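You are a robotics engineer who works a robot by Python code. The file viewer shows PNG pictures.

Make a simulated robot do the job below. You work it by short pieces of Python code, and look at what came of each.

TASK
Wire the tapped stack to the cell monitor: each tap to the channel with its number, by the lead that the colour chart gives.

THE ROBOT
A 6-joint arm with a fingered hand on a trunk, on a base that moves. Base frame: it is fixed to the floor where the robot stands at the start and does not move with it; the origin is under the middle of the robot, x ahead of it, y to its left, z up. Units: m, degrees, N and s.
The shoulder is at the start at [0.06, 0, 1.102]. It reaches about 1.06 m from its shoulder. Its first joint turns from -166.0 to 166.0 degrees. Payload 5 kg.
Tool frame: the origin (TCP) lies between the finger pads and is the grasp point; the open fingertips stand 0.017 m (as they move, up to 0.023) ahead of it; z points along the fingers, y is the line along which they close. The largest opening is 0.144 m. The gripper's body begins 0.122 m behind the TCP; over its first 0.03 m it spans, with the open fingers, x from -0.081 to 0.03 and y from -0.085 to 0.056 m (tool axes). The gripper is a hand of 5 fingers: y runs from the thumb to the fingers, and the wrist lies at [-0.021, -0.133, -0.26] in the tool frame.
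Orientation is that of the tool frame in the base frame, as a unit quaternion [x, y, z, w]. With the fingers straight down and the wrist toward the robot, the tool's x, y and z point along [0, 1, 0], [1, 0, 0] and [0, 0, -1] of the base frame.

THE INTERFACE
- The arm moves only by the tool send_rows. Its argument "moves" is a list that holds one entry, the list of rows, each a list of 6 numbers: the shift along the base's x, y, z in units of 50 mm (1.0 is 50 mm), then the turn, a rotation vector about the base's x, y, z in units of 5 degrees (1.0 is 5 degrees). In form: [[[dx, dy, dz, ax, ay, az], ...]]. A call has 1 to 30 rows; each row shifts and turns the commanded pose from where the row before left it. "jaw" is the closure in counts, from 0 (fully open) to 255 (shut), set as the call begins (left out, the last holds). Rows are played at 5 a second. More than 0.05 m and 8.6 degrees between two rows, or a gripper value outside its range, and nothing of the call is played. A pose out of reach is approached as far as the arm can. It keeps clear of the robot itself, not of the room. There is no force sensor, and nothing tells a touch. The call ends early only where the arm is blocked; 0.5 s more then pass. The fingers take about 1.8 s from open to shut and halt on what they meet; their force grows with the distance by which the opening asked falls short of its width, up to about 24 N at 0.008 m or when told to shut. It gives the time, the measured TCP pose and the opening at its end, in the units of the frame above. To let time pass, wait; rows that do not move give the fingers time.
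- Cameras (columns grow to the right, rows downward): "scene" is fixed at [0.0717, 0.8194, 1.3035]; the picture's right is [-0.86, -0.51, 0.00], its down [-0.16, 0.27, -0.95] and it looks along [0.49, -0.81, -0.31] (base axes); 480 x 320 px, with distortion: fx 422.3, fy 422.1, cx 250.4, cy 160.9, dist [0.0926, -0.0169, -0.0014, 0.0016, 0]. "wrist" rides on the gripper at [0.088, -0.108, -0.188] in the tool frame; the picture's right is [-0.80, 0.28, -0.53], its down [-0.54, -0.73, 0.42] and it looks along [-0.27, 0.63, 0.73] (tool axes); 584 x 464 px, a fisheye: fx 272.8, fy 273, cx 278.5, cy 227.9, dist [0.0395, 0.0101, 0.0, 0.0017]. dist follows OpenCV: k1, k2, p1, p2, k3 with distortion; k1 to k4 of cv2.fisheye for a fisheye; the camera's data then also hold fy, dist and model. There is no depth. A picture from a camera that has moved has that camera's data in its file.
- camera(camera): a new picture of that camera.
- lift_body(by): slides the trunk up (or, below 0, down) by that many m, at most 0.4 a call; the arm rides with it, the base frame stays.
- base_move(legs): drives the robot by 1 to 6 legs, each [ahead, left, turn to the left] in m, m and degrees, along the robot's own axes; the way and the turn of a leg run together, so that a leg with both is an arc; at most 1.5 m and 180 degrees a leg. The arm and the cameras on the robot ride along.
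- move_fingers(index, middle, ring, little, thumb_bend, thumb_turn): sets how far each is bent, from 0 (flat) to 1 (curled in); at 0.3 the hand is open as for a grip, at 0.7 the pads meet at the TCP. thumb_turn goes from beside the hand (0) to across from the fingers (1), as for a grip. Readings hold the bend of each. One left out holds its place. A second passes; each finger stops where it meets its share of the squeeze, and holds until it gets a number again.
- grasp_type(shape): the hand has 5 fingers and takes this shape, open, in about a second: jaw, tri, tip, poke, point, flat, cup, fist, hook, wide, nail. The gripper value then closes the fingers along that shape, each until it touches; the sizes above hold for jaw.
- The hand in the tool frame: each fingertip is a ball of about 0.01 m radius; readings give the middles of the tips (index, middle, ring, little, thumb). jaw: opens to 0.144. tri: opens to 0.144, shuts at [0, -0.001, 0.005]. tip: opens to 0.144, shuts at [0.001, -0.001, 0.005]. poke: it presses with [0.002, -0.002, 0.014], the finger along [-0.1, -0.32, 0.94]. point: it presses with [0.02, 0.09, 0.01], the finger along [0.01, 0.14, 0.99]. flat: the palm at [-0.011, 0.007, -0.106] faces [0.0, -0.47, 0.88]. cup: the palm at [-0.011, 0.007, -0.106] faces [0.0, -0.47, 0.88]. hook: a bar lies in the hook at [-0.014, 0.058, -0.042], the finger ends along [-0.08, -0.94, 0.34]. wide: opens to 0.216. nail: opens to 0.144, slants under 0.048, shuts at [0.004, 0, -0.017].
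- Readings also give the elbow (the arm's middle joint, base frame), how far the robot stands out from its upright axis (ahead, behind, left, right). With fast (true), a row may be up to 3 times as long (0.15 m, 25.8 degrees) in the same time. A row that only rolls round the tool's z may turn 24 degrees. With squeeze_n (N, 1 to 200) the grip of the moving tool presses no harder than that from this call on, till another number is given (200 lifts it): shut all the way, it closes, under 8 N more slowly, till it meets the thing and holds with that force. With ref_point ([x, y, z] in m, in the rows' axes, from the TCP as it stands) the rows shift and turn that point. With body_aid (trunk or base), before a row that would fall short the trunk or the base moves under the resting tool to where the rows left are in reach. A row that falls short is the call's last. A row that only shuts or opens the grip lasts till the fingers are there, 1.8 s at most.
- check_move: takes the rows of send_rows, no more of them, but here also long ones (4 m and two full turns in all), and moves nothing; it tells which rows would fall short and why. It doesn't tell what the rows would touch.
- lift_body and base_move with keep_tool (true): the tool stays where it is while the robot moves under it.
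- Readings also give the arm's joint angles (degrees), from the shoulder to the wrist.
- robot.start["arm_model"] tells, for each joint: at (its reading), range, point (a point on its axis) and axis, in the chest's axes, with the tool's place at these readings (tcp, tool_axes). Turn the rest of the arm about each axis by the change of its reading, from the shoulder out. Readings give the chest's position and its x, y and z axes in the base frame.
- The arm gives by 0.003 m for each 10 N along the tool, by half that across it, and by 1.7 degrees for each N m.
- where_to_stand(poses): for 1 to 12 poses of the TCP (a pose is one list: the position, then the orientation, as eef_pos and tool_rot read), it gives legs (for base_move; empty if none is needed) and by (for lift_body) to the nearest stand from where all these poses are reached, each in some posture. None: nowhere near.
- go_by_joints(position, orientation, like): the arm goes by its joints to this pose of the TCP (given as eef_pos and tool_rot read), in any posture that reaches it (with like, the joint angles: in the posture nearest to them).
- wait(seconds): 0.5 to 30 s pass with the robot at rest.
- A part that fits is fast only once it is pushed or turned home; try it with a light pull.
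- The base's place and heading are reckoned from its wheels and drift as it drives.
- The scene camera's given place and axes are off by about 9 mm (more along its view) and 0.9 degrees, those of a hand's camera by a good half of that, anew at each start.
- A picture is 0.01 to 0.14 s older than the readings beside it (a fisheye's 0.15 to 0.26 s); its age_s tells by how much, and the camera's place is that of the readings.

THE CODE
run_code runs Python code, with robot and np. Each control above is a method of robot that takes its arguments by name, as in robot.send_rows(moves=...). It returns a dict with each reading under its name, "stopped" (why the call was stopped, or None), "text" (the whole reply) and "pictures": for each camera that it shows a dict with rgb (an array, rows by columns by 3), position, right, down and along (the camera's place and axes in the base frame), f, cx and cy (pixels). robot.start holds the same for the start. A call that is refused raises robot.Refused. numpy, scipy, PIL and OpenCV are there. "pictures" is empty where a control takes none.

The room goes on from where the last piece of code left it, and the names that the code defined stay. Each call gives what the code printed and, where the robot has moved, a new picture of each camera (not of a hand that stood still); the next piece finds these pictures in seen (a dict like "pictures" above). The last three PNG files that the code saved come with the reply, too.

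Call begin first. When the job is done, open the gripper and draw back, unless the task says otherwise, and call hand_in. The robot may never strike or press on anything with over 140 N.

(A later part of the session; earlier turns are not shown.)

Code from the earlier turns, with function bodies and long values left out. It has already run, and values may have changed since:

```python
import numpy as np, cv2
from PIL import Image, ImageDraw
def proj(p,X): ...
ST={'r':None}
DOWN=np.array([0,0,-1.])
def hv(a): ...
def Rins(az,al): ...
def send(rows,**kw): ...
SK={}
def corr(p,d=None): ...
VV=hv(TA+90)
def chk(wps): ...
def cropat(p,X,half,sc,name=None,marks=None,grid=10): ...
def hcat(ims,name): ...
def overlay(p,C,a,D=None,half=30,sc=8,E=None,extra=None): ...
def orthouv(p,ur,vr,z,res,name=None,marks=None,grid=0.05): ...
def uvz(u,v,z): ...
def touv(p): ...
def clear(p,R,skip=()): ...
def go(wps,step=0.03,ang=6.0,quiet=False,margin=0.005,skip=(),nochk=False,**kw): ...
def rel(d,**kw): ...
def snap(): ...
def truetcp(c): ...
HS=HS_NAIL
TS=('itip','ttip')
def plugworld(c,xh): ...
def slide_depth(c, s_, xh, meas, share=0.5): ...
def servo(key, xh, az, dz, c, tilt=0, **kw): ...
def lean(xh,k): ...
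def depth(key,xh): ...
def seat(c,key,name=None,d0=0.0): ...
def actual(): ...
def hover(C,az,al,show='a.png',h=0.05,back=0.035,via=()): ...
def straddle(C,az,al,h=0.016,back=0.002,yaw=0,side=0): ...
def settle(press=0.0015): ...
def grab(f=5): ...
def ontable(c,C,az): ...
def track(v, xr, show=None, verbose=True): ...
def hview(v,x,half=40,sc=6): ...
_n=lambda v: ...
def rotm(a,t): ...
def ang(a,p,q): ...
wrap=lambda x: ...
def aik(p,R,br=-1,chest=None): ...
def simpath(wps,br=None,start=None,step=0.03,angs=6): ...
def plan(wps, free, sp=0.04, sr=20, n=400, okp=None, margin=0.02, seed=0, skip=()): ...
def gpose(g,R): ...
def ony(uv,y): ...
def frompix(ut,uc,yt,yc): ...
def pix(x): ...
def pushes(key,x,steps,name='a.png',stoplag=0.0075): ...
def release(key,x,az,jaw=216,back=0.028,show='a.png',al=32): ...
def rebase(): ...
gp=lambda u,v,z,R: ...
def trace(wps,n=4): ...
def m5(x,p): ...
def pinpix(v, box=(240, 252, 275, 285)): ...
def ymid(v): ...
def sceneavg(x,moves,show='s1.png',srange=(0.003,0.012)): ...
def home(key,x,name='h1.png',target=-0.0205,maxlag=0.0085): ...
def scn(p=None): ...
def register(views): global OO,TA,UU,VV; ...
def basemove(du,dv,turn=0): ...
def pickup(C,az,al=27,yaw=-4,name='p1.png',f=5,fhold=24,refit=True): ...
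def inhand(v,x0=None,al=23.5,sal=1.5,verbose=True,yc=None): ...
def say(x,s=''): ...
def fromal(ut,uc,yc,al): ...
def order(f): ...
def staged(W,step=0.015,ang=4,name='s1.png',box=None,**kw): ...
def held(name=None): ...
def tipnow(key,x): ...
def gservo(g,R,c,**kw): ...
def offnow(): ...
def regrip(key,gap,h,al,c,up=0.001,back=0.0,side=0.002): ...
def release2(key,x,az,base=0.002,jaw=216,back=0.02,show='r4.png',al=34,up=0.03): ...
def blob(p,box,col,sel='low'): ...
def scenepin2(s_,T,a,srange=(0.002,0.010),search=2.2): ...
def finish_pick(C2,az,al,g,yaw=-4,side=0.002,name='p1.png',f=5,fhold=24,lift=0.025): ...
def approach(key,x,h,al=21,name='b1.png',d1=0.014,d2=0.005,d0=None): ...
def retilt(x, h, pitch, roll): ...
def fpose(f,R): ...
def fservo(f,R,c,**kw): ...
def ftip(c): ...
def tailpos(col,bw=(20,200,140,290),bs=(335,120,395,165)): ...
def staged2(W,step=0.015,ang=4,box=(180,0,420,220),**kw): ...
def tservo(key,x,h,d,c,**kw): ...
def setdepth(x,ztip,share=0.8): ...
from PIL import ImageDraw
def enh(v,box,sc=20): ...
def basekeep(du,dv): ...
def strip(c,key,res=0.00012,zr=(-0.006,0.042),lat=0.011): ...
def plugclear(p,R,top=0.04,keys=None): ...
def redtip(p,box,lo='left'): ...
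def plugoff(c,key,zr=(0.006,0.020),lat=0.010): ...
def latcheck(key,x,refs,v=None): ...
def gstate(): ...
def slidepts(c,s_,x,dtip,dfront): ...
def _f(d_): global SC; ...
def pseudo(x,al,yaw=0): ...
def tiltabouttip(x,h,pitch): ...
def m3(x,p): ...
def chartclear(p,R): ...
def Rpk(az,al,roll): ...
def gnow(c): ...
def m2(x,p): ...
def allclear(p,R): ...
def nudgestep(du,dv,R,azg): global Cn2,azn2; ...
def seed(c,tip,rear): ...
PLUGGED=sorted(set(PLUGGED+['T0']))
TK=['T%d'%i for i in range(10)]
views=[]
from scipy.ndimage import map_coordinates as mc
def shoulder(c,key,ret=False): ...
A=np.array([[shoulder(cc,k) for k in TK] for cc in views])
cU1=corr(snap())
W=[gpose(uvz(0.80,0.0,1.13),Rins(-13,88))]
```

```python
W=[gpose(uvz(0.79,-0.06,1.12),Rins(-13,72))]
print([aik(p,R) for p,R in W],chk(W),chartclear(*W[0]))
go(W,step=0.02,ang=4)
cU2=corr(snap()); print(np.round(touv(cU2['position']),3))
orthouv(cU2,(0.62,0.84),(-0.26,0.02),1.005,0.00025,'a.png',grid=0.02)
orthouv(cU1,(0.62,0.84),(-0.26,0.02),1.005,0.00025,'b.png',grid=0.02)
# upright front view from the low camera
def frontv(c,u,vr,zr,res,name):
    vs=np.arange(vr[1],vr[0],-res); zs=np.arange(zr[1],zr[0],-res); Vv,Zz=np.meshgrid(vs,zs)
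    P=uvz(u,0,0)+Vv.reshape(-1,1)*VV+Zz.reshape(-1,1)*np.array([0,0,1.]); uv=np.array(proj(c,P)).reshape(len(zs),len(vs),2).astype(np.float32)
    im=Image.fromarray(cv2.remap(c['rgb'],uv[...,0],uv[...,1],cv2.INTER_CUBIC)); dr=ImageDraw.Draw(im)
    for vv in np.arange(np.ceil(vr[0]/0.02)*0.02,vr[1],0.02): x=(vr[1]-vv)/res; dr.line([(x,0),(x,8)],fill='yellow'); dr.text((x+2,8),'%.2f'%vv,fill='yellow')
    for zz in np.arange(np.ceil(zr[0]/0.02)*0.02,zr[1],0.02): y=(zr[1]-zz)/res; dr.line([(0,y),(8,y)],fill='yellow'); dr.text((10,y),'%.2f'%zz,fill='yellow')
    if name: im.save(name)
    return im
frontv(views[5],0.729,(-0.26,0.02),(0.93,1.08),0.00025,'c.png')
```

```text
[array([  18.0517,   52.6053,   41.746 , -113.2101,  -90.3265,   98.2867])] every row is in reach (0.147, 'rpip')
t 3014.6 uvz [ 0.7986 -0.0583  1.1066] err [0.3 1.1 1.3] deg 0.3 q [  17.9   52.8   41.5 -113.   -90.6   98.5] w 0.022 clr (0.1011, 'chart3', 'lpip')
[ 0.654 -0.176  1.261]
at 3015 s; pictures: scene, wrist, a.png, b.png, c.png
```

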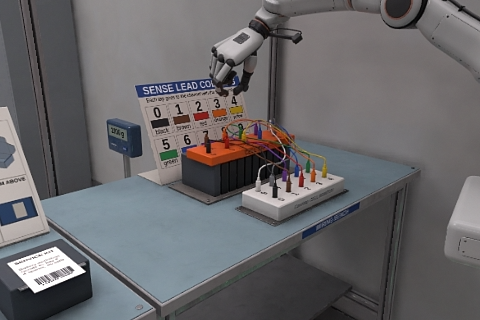

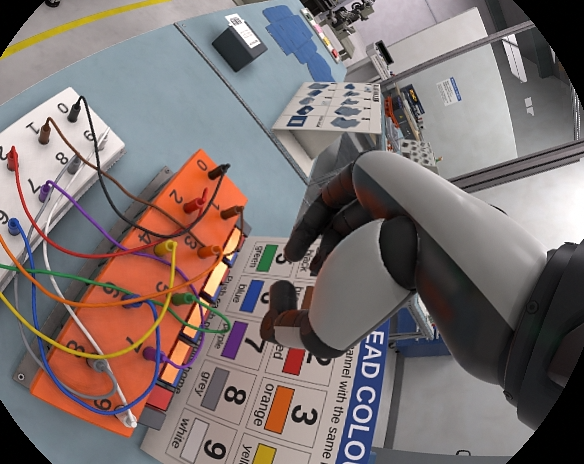

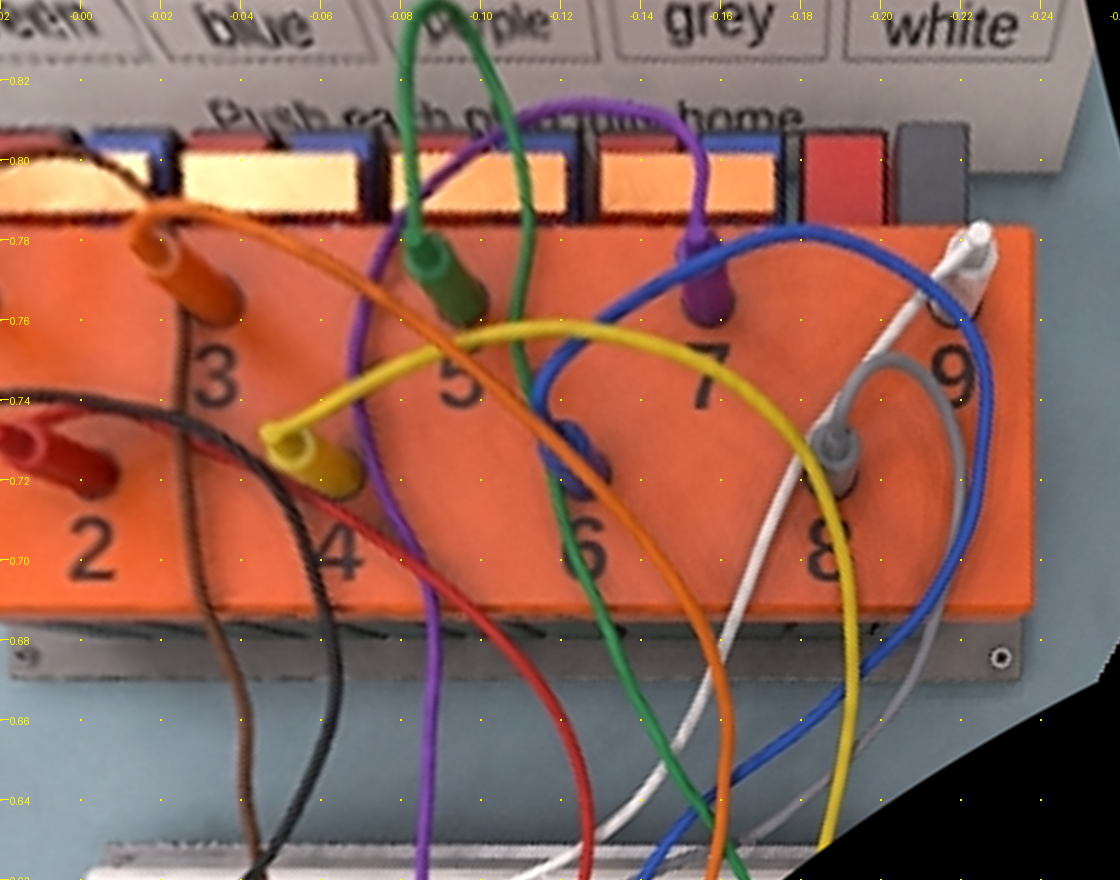

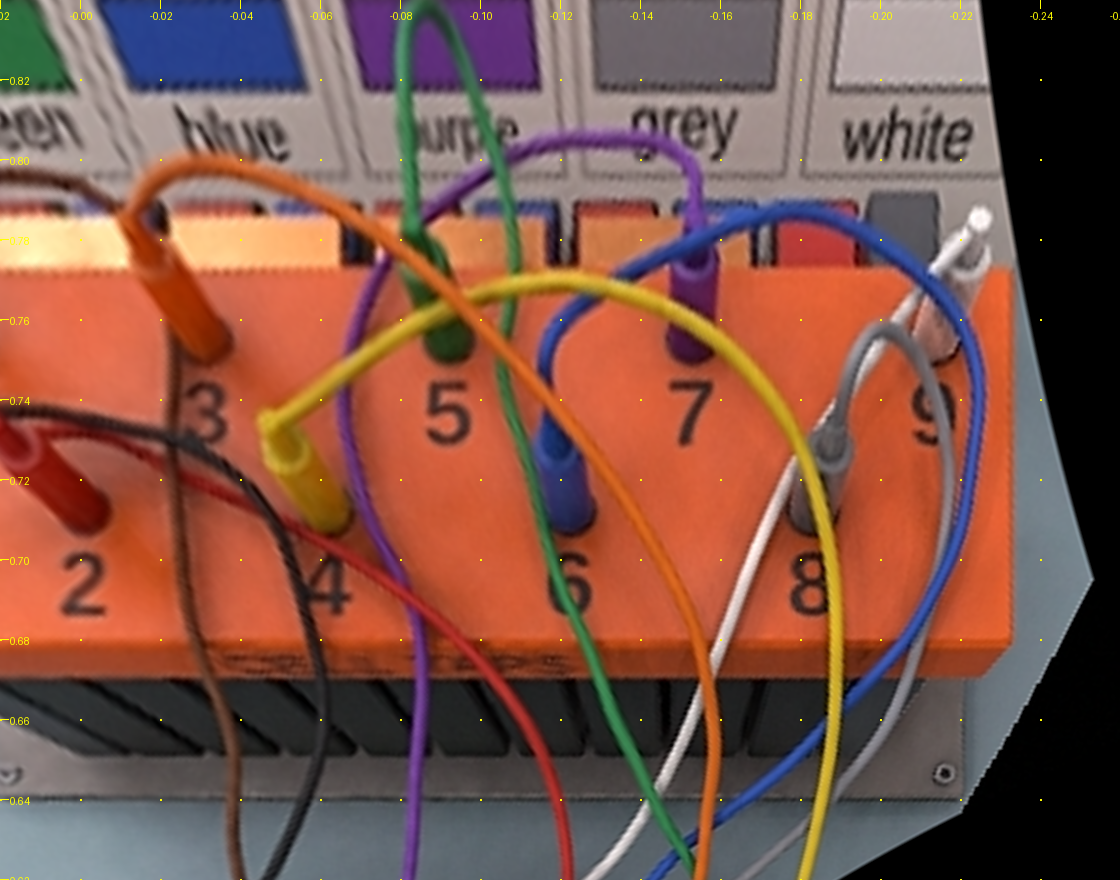

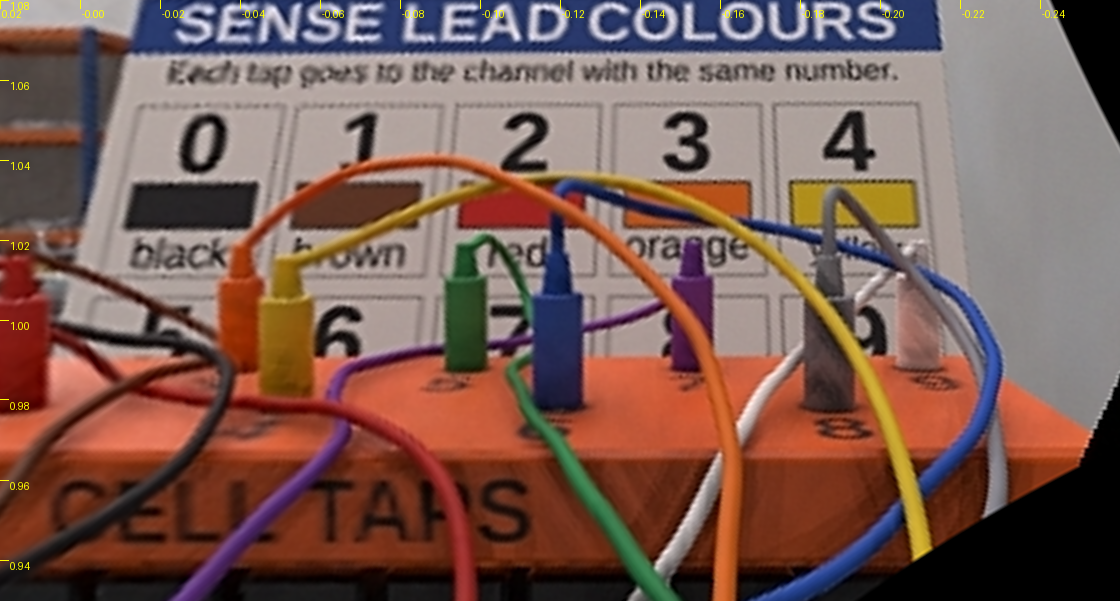

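```python
print(np.round(touv(SK['T6']),4),np.round(touv(SK['T4']),4),np.round(touv(SK['T8']),4))
oth=[k for k in PLUGGED if k!='T6']
for h in (-14,-18,-22,-26):
  for al in (24,30,36):
    R=Rins(h,al); p,_=gpose(SK['T6']+[0,0,0.020]+hv(h)*0.001,R)
    q=aik(p,R); print(h,al,np.round(q,0) if q is not None else None,clear(p,R,skip=TS)[:1],plugclear(p,R,top=0.036,keys=oth),np.round(touv(p+R@HS[19,:3]),3))
```

```text
[ 0.7288 -0.1191  0.9779] [ 0.7291 -0.0513  0.9777] [ 0.7285 -0.1868  0.9781]
-14 24 [ 27.  36. 109. -52. -63. -23.] [(0.0106, 'cover', 'idip')] [(0.0001, 'T8', 12), (0.0071, 'T4', 5)] [ 0.521 -0.234  0.996]
-14 30 [ 26.  34. 107. -61. -58. -14.] [(0.0114, 'cover', 'idip')] [(-0.0002, 'T8', 12), (0.0066, 'T4', 5)] [ 0.522 -0.234  1.017]
-14 36 [ 26.  34. 104. -71. -55.  -3.] [(0.0121, 'cover', 'idip')] [(-0.0004, 'T8', 12), (0.0063, 'T4', 5)] [ 0.525 -0.234  1.039]
-18 24 [ 25.  34. 112. -47. -60. -27.] [(0.0106, 'cover', 'idip')] [(0.0024, 'T8', 12), (0.0054, 'T4', 5)] [ 0.514 -0.219  0.996]
-18 30 [ 25.  33. 109. -56. -55. -18.] [(0.0114, 'cover', 'idip')] [(0.0021, 'T8', 12), (0.0055, 'T4', 5)] [ 0.514 -0.219  1.017]
-18 36 [ 25.  33. 106. -67. -51.  -6.] [(0.0121, 'cover', 'idip')] [(0.0018, 'T8', 12), (0.0058, 'T4', 5)] [ 0.518 -0.219  1.039]
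-22 24 [ 24.  33. 114. -41. -57. -31.] [(0.0106, 'cover', 'idip')] [(0.0041, 'T4', 3), (0.0053, 'T8', 12)] [ 0.507 -0.204  0.996]
-22 30 [ 24.  32. 111. -51. -51. -21.] [(0.0114, 'cover', 'idip')] [(0.0031, 'T4', 3), (0.0049, 'T8', 12)] [ 0.508 -0.204  1.017]
-22 36 [ 23.  32. 108. -62. -47.  -9.] [(0.0121, 'cover', 'idip')] [(0.0017, 'T4', 3), (0.0045, 'T8', 12)] [ 0.511 -0.204  1.039]
-26 24 [ 22.  32. 115. -35. -55. -35.] [(0.0106, 'cover', 'idip')] [(-0.0006, 'T4', 3), (0.0084, 'T8', 12)] [ 0.502 -0.188  0.996]
-26 30 [ 22.  31. 113. -45. -48. -26.] [(0.0114, 'cover', 'idip')] [(-0.0017, 'T4', 3), (0.008, 'T8', 12)] [ 0.503 -0.188  1.017]
-26 36 [ 22.  30. 110. -56. -44. -13.] [(0.0121, 'cover', 'idip')] [(-0.0031, 'T4', 3), (0.0075, 'T8', 12)] [ 0.506 -0.189  1.039]
at 3015 s; pictures: none, as the robot has not moved
```

```python
send([[0]*6]*2,jaw=222,squeeze_n=5)
h6=-21; R6=Rins(h6,28); g6=SK['T6']+[0,0,0.0205]
W=[gpose(uvz(0.70,-0.09,1.13),Rins(-15,50)),gpose(g6-hv(h6)*0.06+[0,0,0.08],R6),gpose(g6-hv(h6)*0.06+[0,0,0.01],R6)]
for p,R in W: print(np.round(aik(p,R),0),clear(p,R)[:1],plugclear(p,R,top=0.055)[:1])
go(W,step=0.015,ang=4)
c=corr(snap()); print([round(plugoff(c,k,zr=(0.008,0.02))*1000,2) for k in ('T6','T4','T5')])
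gservo(g6-hv(h6)*0.035+[0,0,0.003],R6,c,step=0.005,skip=TS,margin=0)
c=corr(snap()); g,tR=gnow(c); print('G-target tool mm',np.round(tR.T@(g-g6)*1000,1))
hcat([cropat(c,g6,70,6),cropat(scn(),g6,45,9)],'a.png')
```

```text
[  23.   20.   97. -102.  -57.   45.] [(0.141, 'cover', 'itip')] [(0.0856, 'T4', 0)]
[ 24.  16. 123. -55. -52. -17.] [(0.0918, 'cover', 'itip')] [(0.0615, 'T6', 0)]
[ 24.  25. 123. -46. -56. -28.] [(0.0262, 'cover', 'itip')] [(0.0459, 'T4', 2)]
t 3020.1 uvz [ 0.6859 -0.1121  1.0043] err [0.4 0.6 0.5] deg 0.2 q [ 24.2  24.9 123.3 -45.4 -55.9 -27.8] w 0.0173 clr (0.0262, 'cover', 'itip')
T6 right offset mm 0.80 width 11.6 dist 0.282 -> mrad 2.84 [0.89 1.15]
T4 right offset mm 0.35 width 13.1 dist 0.308 -> mrad 1.14 [1.26 1.06]
T5 right offset mm -0.90 width 9.0 dist 0.338 -> mrad -2.67 [2.13 0.06]
[np.float64(2.84), np.float64(1.14), np.float64(-2.67)]
t 3022.1 uvz [ 0.7114 -0.1174  0.9984] err [ 0.1 -0.4  0.9] deg 0.1 q [ 24.3  28.6 118.4 -46.5 -55.6 -26.3] w 0.0173 clr (0.0154, 'cover', 'idip')
G-target tool mm [ 13.3  -1.7 -32. ]
at 3023 s; pictures: scene, wrist, a.png
```

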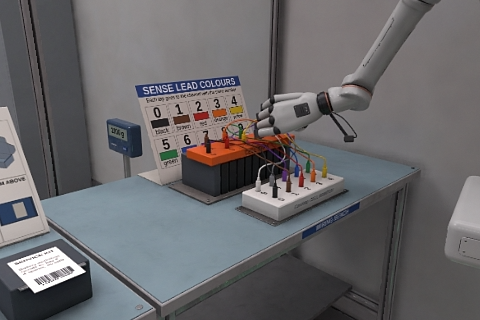

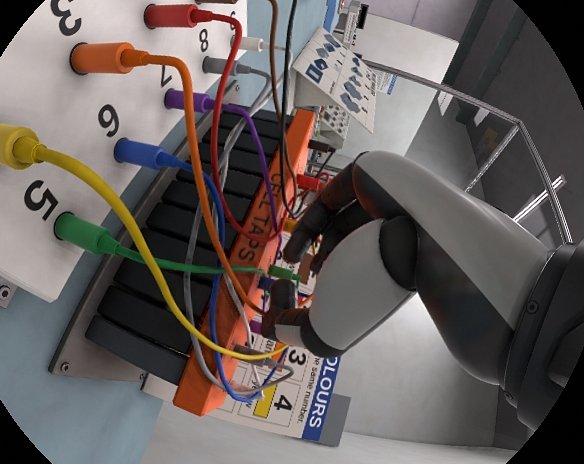

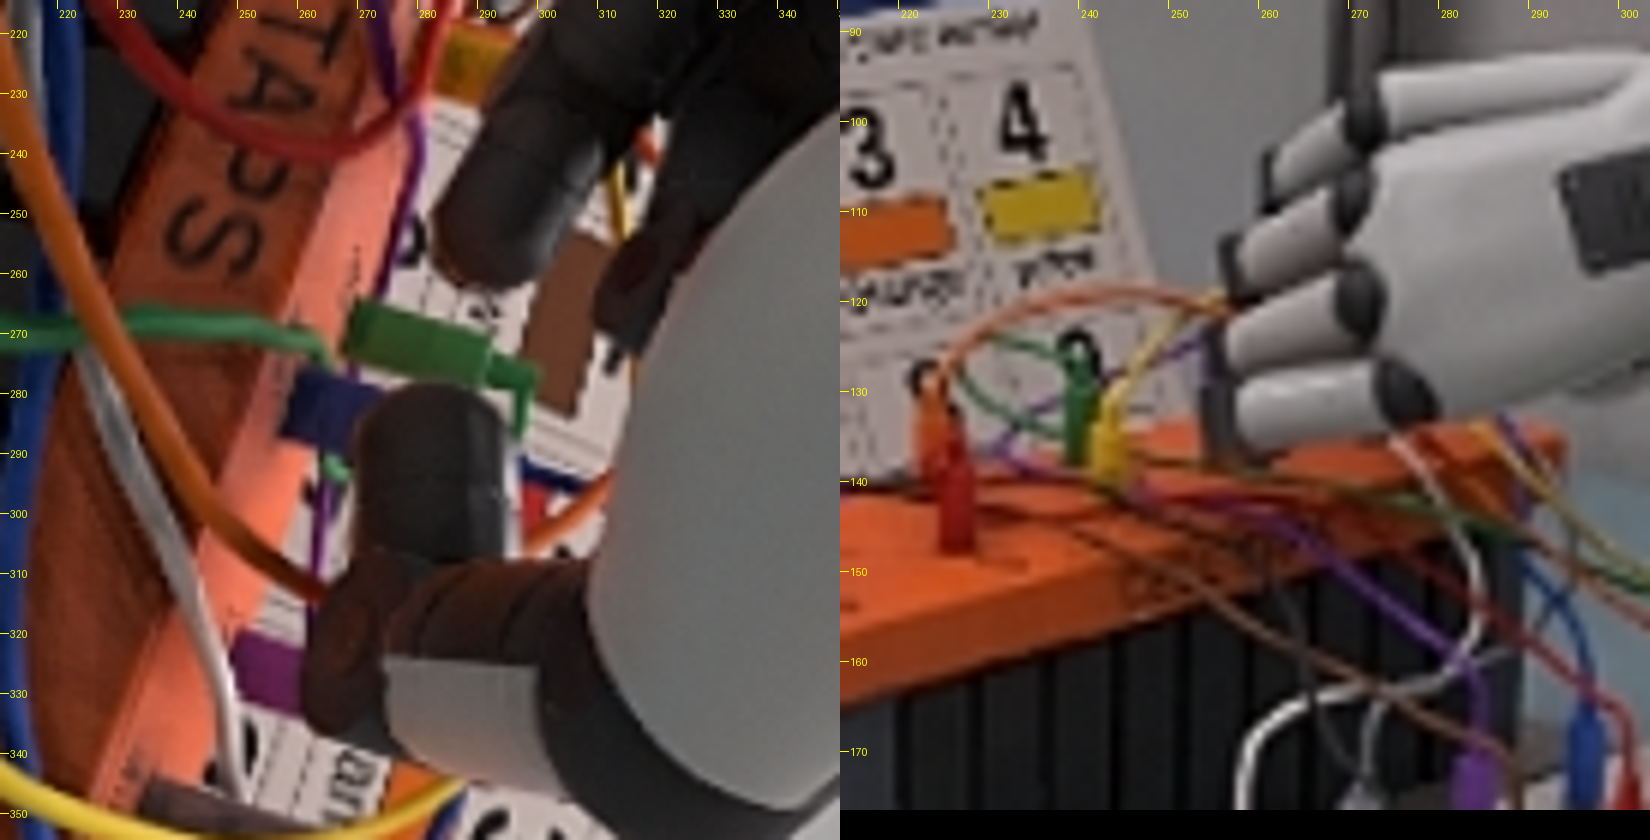

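```python
gservo(g6-hv(h6)*0.015+[0,0,0.001]+R6[:,1]*0.0005,R6,c,step=0.004,skip=TS,margin=0,quiet=True)
c=corr(snap()); g,tR=gnow(c); print('G-target tool mm',np.round(tR.T@(g-g6)*1000,1)); ims=[overlay(c,SK['T6']+[0,0,0.0146],DOWN,half=55,sc=6)]
gservo(g6+R6[:,1]*0.0005,R6,c,step=0.003,skip=TS,margin=-0.002,quiet=True)
c=corr(snap()); g,tR=gnow(c); print('G-target tool mm',np.round(tR.T@(g-g6)*1000,1)); ims.append(overlay(c,SK['T6']+[0,0,0.0146],DOWN,half=55,sc=6))
ims.append(cropat(scn(),g6,40,8)); hcat(ims,'a.png')
```

```text
G-target tool mm [  3.4   1.1 -14.6]
G-target tool mm [ 0.7  0.7 -0.9]
at 3027 s; pictures: scene, wrist, a.png
```

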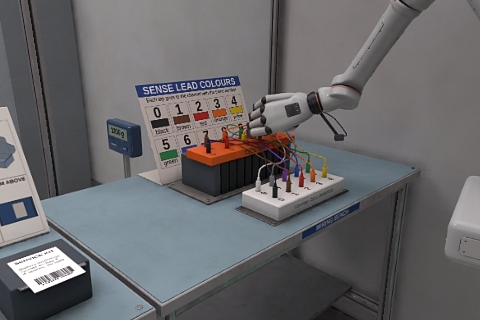

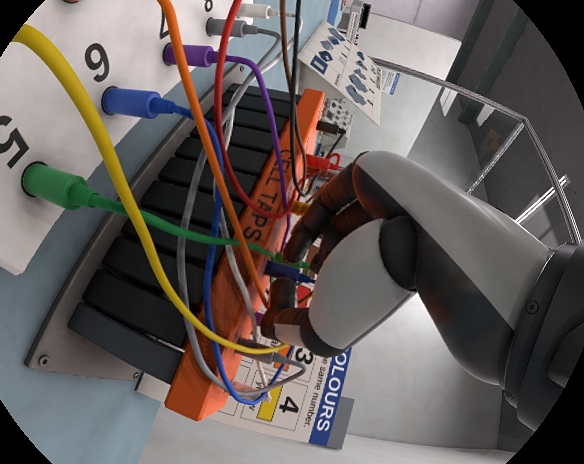

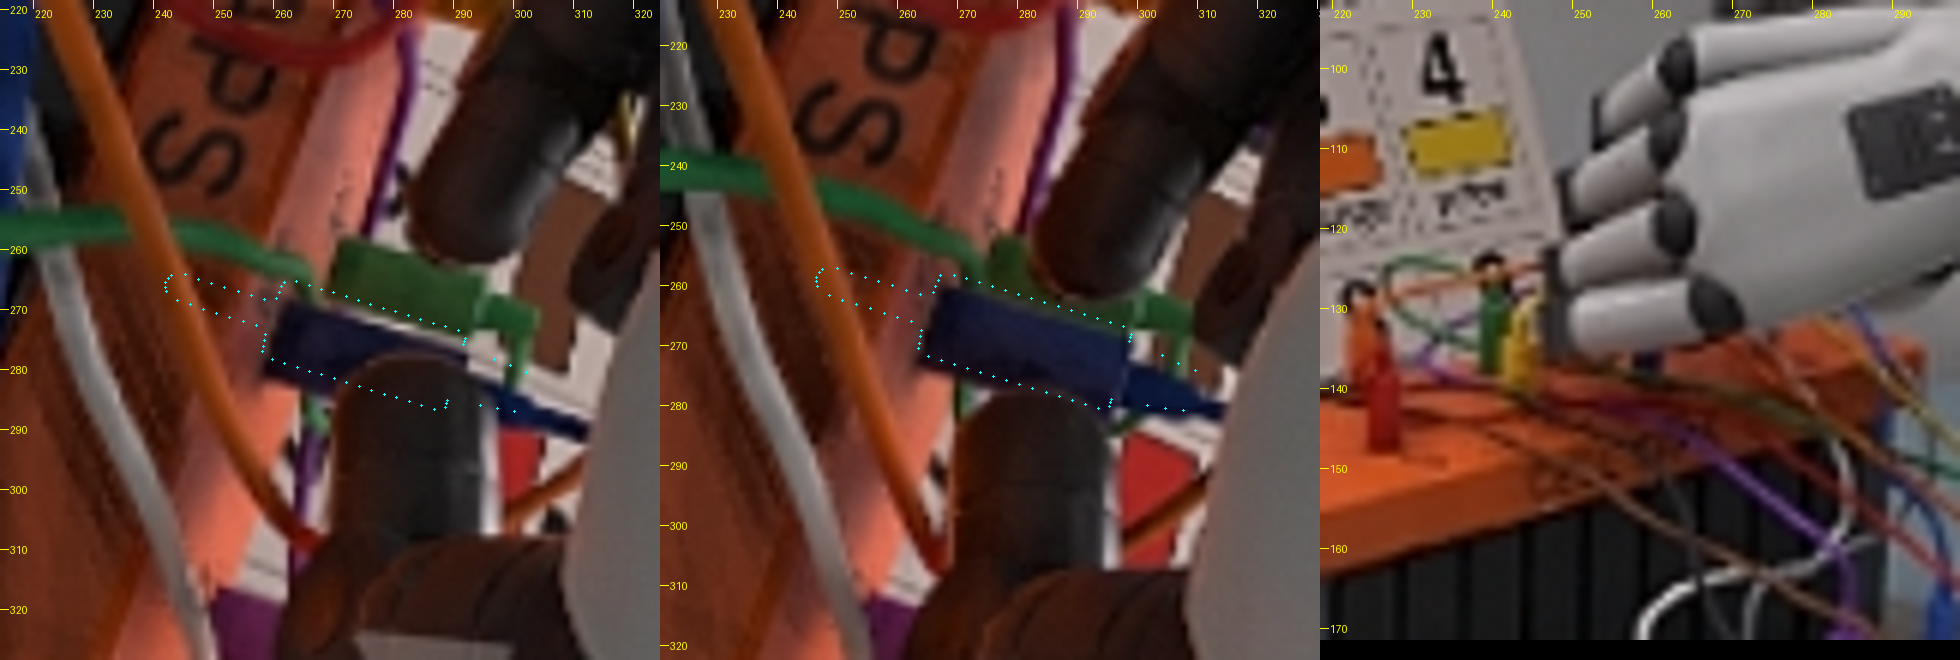

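```python
tp,tR=truetcp(c); Cx=tR.T@(SK['T6']+[0,0,0.0146]-tp); at=tR.T@DOWN
x6=np.r_[Cx,np.arctan2(at[2],at[0]),np.arcsin(at[1])]; say(x6)
ims=[strip(c,'T6'),strip(c,'T8')]
grab(5); send([[0]*6]*2,jaw=255,squeeze_n=24); print(ST['r']['gripper_width'])
for dd in (0.003,0.003,0.002):
    rel([0,0,-dd],step=0.0015,skip=TS,nochk=True,margin=-0.015,quiet=True)
    c,z,zc=depth('T6',x6); ims+=[hview(c,x6,half=38,sc=4),strip(c,'T6')]
    if z-zc>0.007: break
hcat(ims,'a.png')
```

```text
plug C [  8.   -1.2 -12.9] alpha 28.4 yaw 0.1 tip [35.3 -1.1  1.8] r -11.8 px [[246.7, 258.7], [281.5, 269.5]] 
closed 0.0082 [0.0045, 0.0129, -0.0164] [0.0033, -0.0171, -0.0184]
0.0068
cmd [  1.3  -0.3 -21.4] read [  0.1  -0.3 -18.5] cam [ -0.8  -0.1 -16.8] 0.0068
cmd [  1.3  -0.3 -24.4] read [  1.6  -0.1 -18.3] cam [  0.9  -0.1 -19.1] 0.0069
cmd [  1.3  -0.3 -26.4] read [  0.1  -0.5 -18.9] cam [  1.2  -0.1 -19.3] 0.0074
at 3034 s; pictures: scene, wrist, a.png
```

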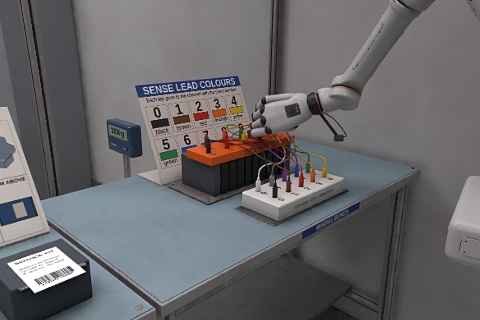

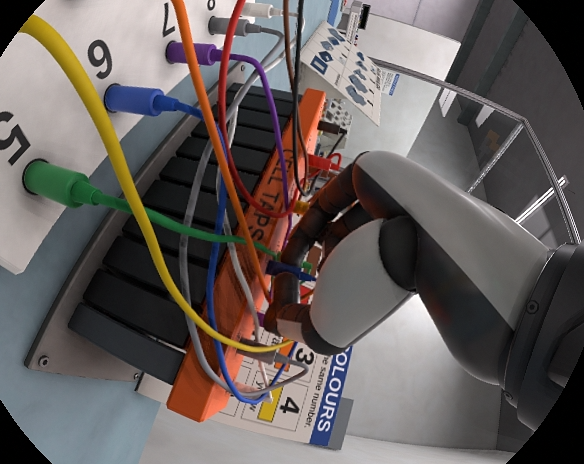

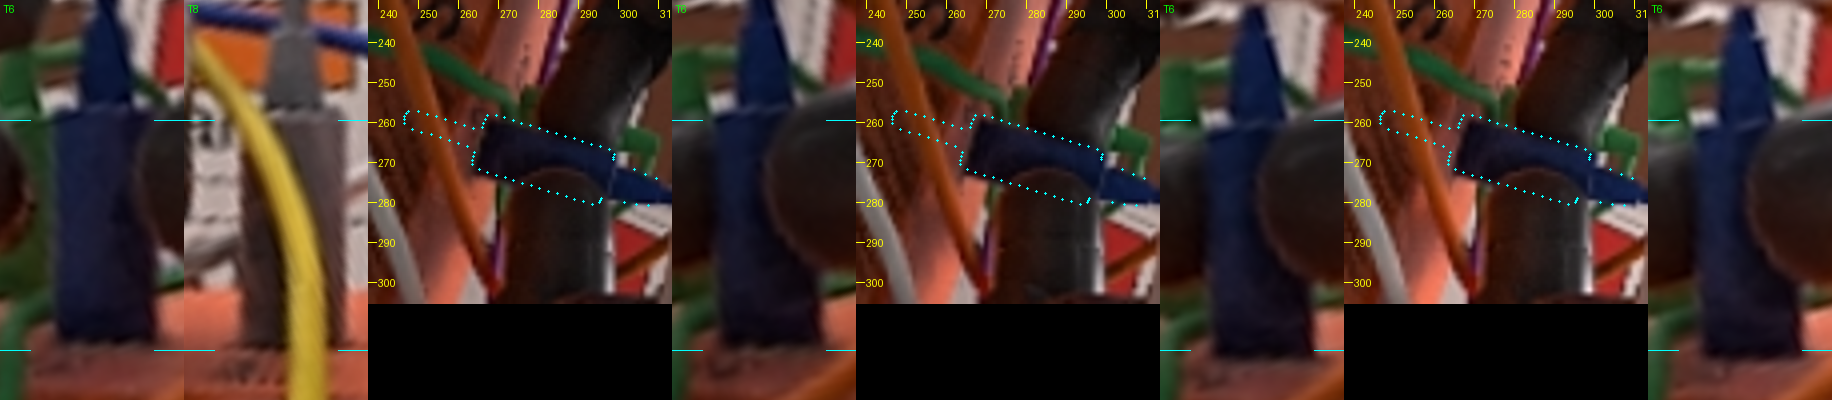

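```python
for pt in (2,-4,2):
    x6=retilt(x6,h6,pt,0); c,z,zc=depth('T6',x6)
ims=[strip(c,'T6'),strip(c,'T8')]
rel([0,0,z-zc-0.0015],step=0.003,skip=TS,nochk=True,margin=-0.025,quiet=True)
send([[0]*6]*2,jaw=222)
c=corr(snap()); ims+=[strip(c,'T6'),strip(c,'T8')]
rel(-hv(h6)*0.03+[0,0,0.003],step=0.004,skip=TS,margin=-0.005,quiet=True)
rel(-hv(h6)*0.035+[0,0,0.008],step=0.006,skip=TS,margin=-0.002,quiet=True)
c=corr(snap()); ims+=[strip(c,k) for k in ('T4','T5','T6','T7','T8')]
hcat(ims,'a.png')
```

```text
plug C [  8.   -1.2 -12.9] alpha 30.4 yaw 0.1 tip [34.8 -1.2  2.8] r -10.7 px [[246.7, 259.4], [281.5, 269.5]] 
cmd [  1.3  -0.3 -26.4] read [  1.4  -0.8 -18.7] cam [  2.2  -0.3 -17.9] 0.0073
plug C [  8.   -1.2 -12.9] alpha 26.4 yaw 0.1 tip [35.8 -1.1  0.9] r -12.9 px [[246.7, 258.0], [281.5, 269.5]] 
cmd [  1.3  -0.3 -26.4] read [  1.   -0.5 -19.2] cam [  2.1  -0.1 -18.7] 0.0073
plug C [  8.   -1.2 -12.9] alpha 28.4 yaw 0.1 tip [35.3 -1.1  1.8] r -11.8 px [[246.7, 258.7], [281.5, 269.5]] 
cmd [  1.3  -0.3 -26.4] read [  2.1  -0.6 -20. ] cam [  0.4   0.4 -19.4] 0.0073
at 3045 s; pictures: scene, wrist, a.png
```

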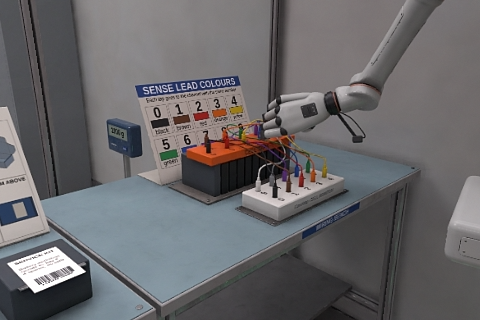

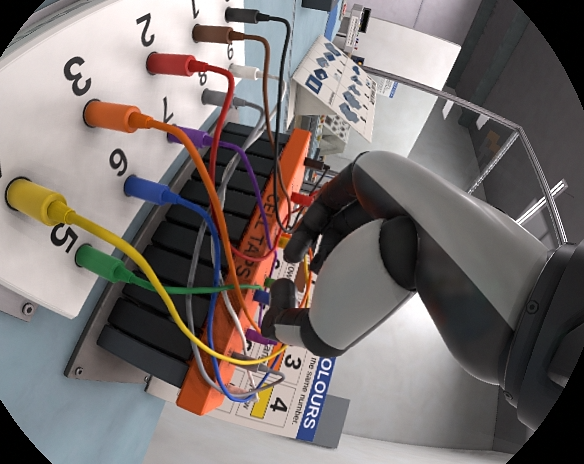

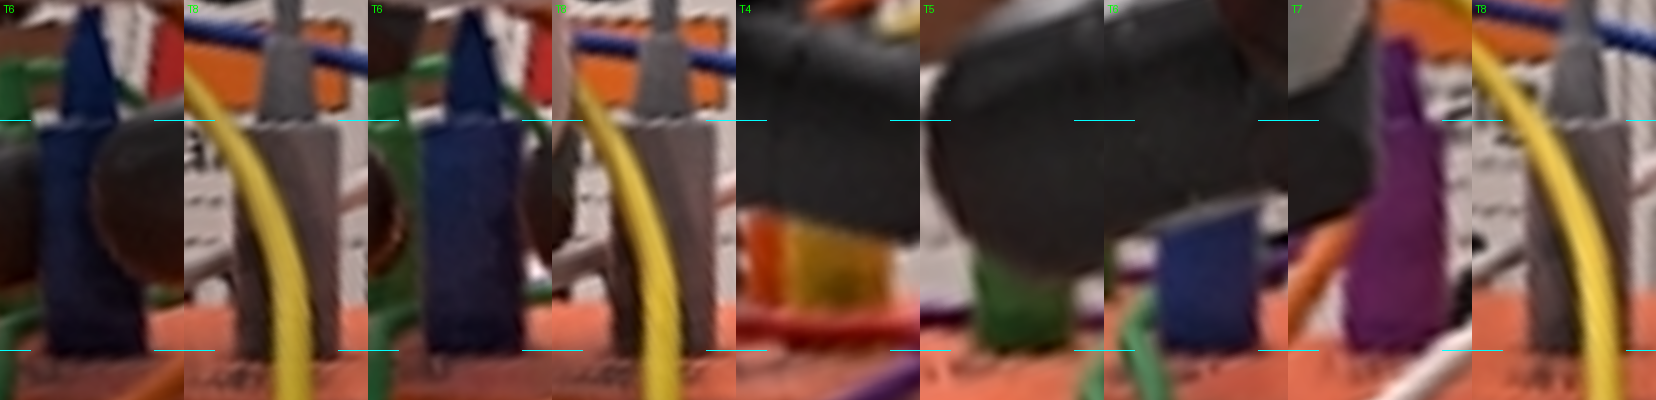

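```python
rel([0,0,0.09],step=0.012,skip=TS,margin=0,quiet=True)
basekeep(-0.11,0.0)
views2=[]
for g,R in ((uvz(0.68,-0.07,1.116),Rins(-18,2)),(uvz(0.68,-0.01,1.113),Rins(-18,2)),(uvz(0.68,0.03,1.114),Rins(-18,2)),(uvz(0.68,0.07,1.115),Rins(-18,2))):
    p,_=gpose(g,R); assert plugclear(p,R,top=0.07)[0][0]>0.03
    go([(p,R)],step=0.015,ang=3,quiet=True); views2.append(corr(snap()))
def stack(rows,name):
    Wd=max(sum(i.width for i in r) for r in rows); H=sum(r[0].height for r in rows); out=Image.new('RGB',(Wd,H)); y=0
    for r in rows:
        x=0
        for i in r: out.paste(i,(x,y)); x+=i.width
        y+=r[0].height
    out.save(name)
stack([[strip(cc,k) for k in TK] for cc in views2[:2]],'t0.png'); stack([[strip(cc,k) for k in TK] for cc in views2[2:]],'t1.png')
```

```text
[-0.1728, -0.1053, -0.7] None base uv [-0.1443 -0.1421  0.    ]
at 3059 s; pictures: scene, wrist, t0.png, t1.png
```

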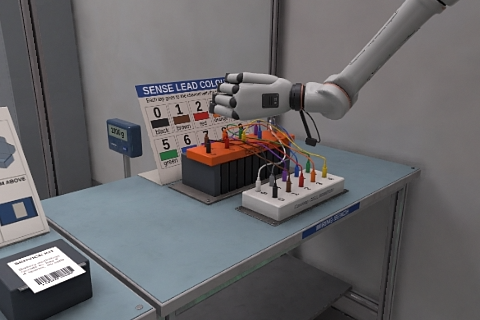

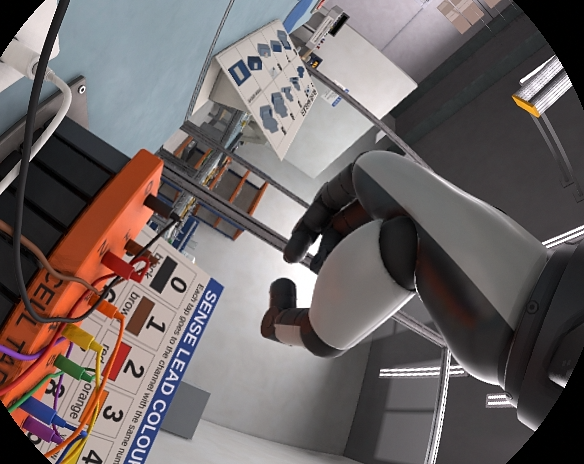

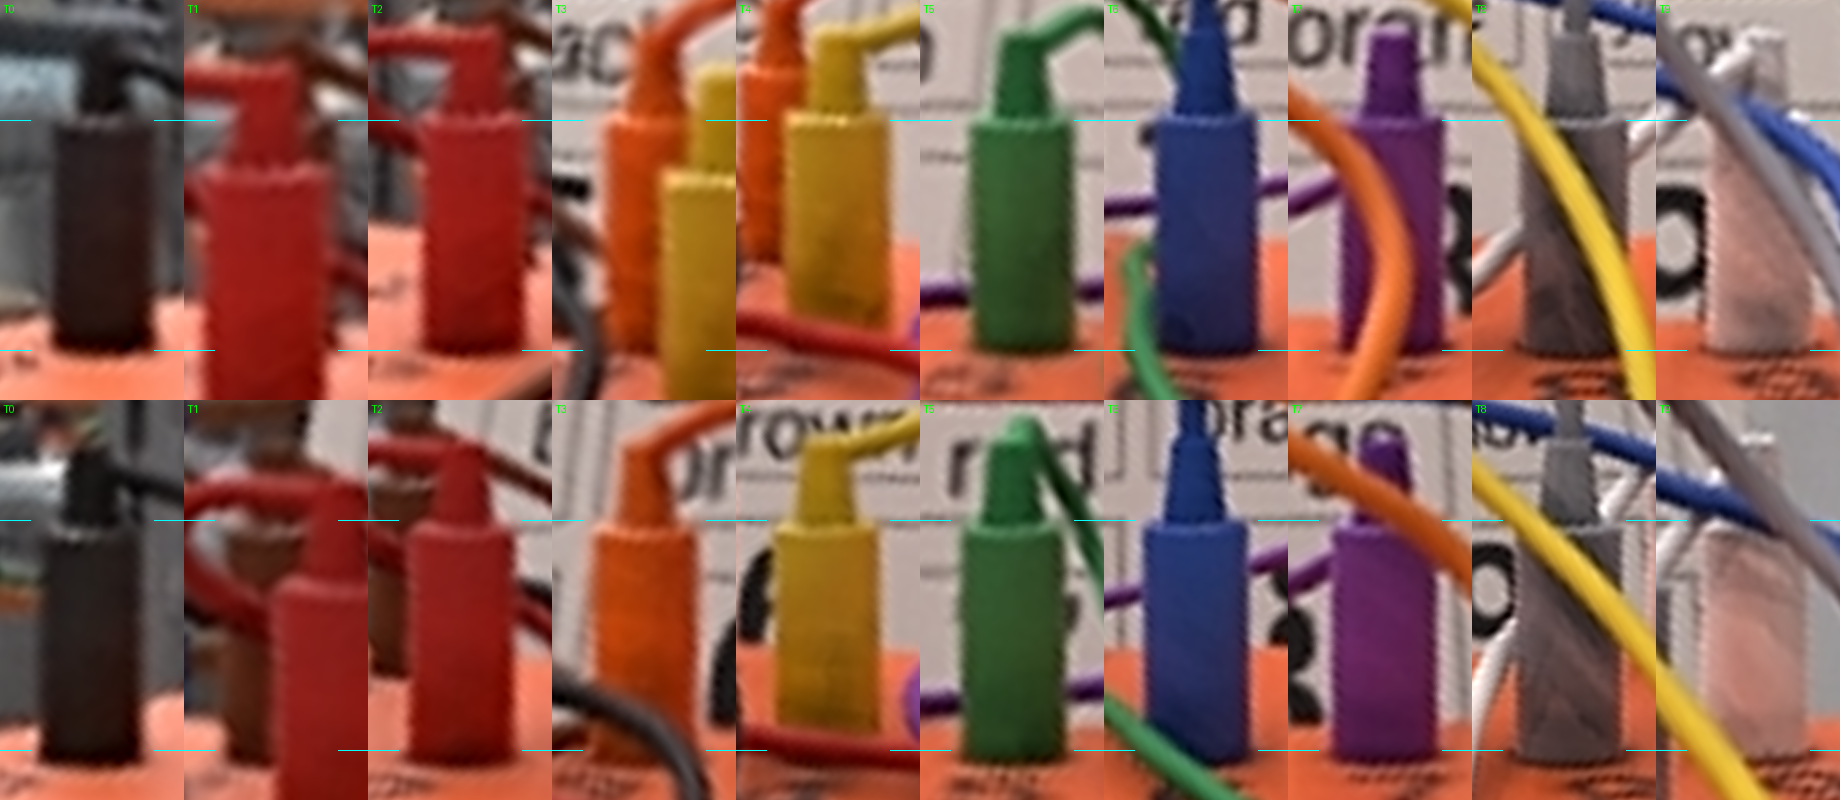

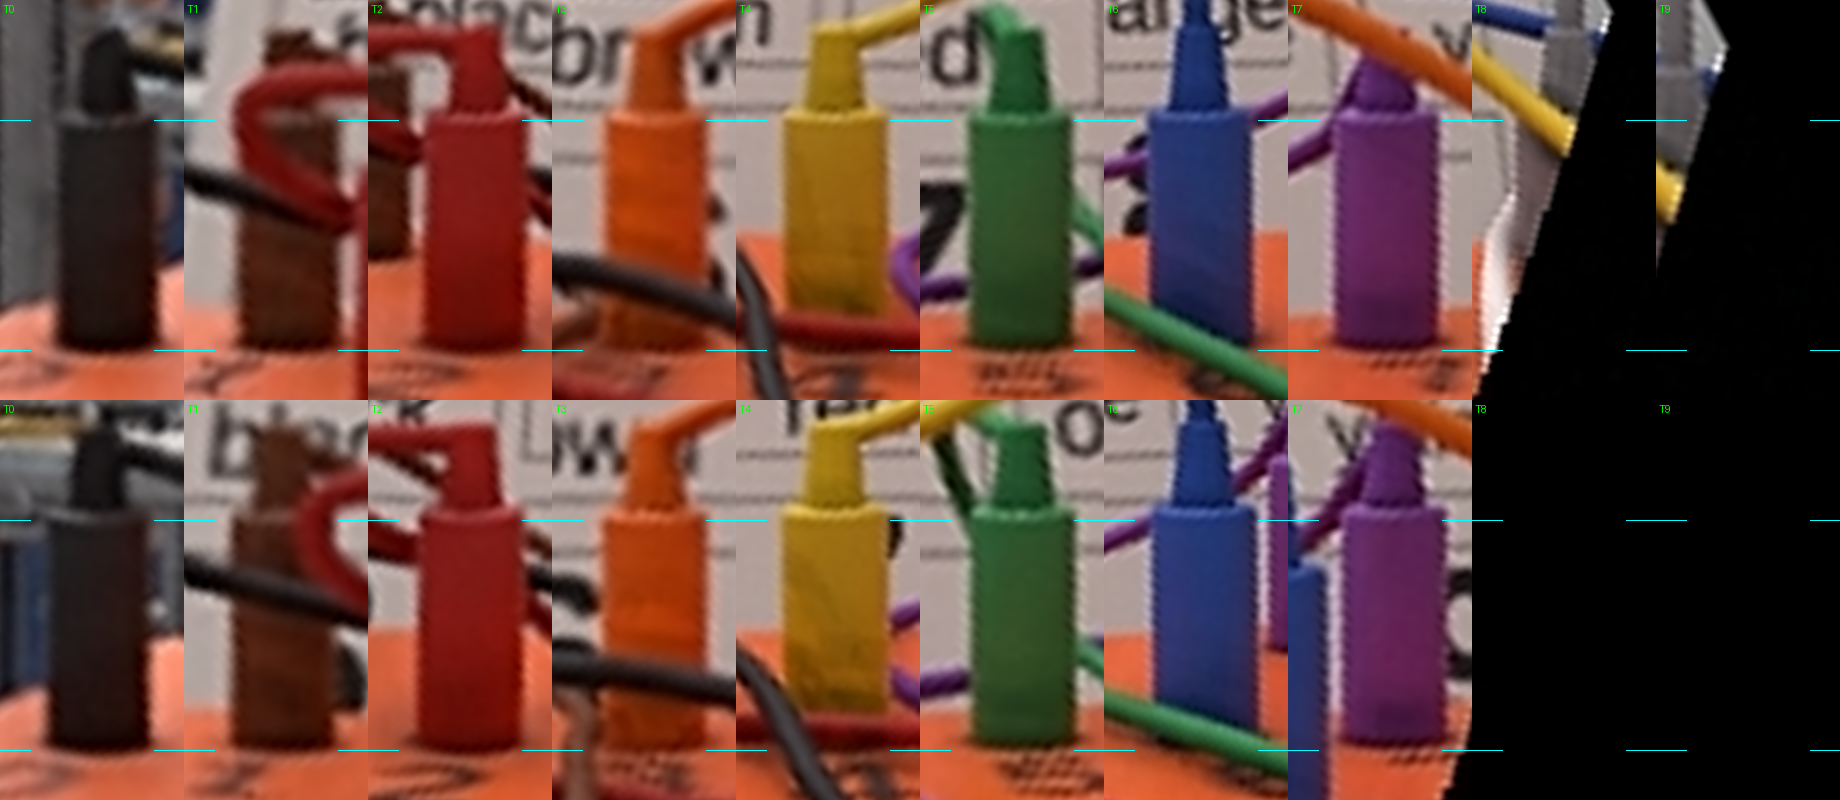

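```python
go([gpose(uvz(0.60,0.08,1.11),Rins(-18,2))],step=0.015,ang=3,quiet=True)
basekeep(-0.09,0.0)
MK=['M%d'%i for i in range(10)]
viewsM=[]
first=True
for g,R in ((uvz(0.535,0.10,1.03),Rins(-18,2)),(uvz(0.535,0.06,1.03),Rins(-18,2)),(uvz(0.535,0.02,1.03),Rins(-18,2)),(uvz(0.535,-0.02,1.03),Rins(-18,2)),(uvz(0.535,-0.06,1.03),Rins(-18,2))):
    p,_=gpose(g,R); print(np.round(aik(p,R),0),clear(p,R)[:1],plugclear(p,R,top=0.07)[:1]); assert plugclear(p,R,top=0.07)[0][0]>0.025
    Wp=[(p+[0,0,0.07],R),(p,R)] if first else [(p,R)]; first=False
    go(Wp,step=0.015,ang=3,quiet=True); viewsM.append(corr(snap()))
print(np.round(touv(viewsM[-1]['position']),3))
stack([[strip(cc,k) for k in MK] for cc in viewsM[:2]],'t0.png'); stack([[strip(cc,k) for k in MK] for cc in viewsM[2:]],'t1.png')
```

```text
[-0.2263, -0.0938, -0.5] stopped in leg 1: the robot was blocked (the scanner: something stands in the base's way); the commanded pose is now the measured one base uv [-0.199  -0.1432  0.    ]
[ -3.  37. 121.   4. -79. -59.] [(0.1074, 'table', 'cam')] [(0.0482, 'M0', 12)]
[  3.  36. 122.  -1. -81. -57.] [(0.1074, 'table', 'cam')] [(0.0497, 'M0', 1)]
[  8.  36. 123.  -6. -83. -55.] [(0.1074, 'table', 'cam')] [(0.0494, 'M0', 0)]
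[ 13.  36. 124. -11. -84. -53.] [(0.1074, 'table', 'cam')] [(0.0457, 'M0', 3)]
[ 19.  36. 123. -16. -86. -50.] [(0.1074, 'table', 'cam')] [(0.0463, 'M1', 2)]
[ 0.346 -0.161  0.953]
at 3075 s; pictures: scene, wrist, t0.png, t1.png
```

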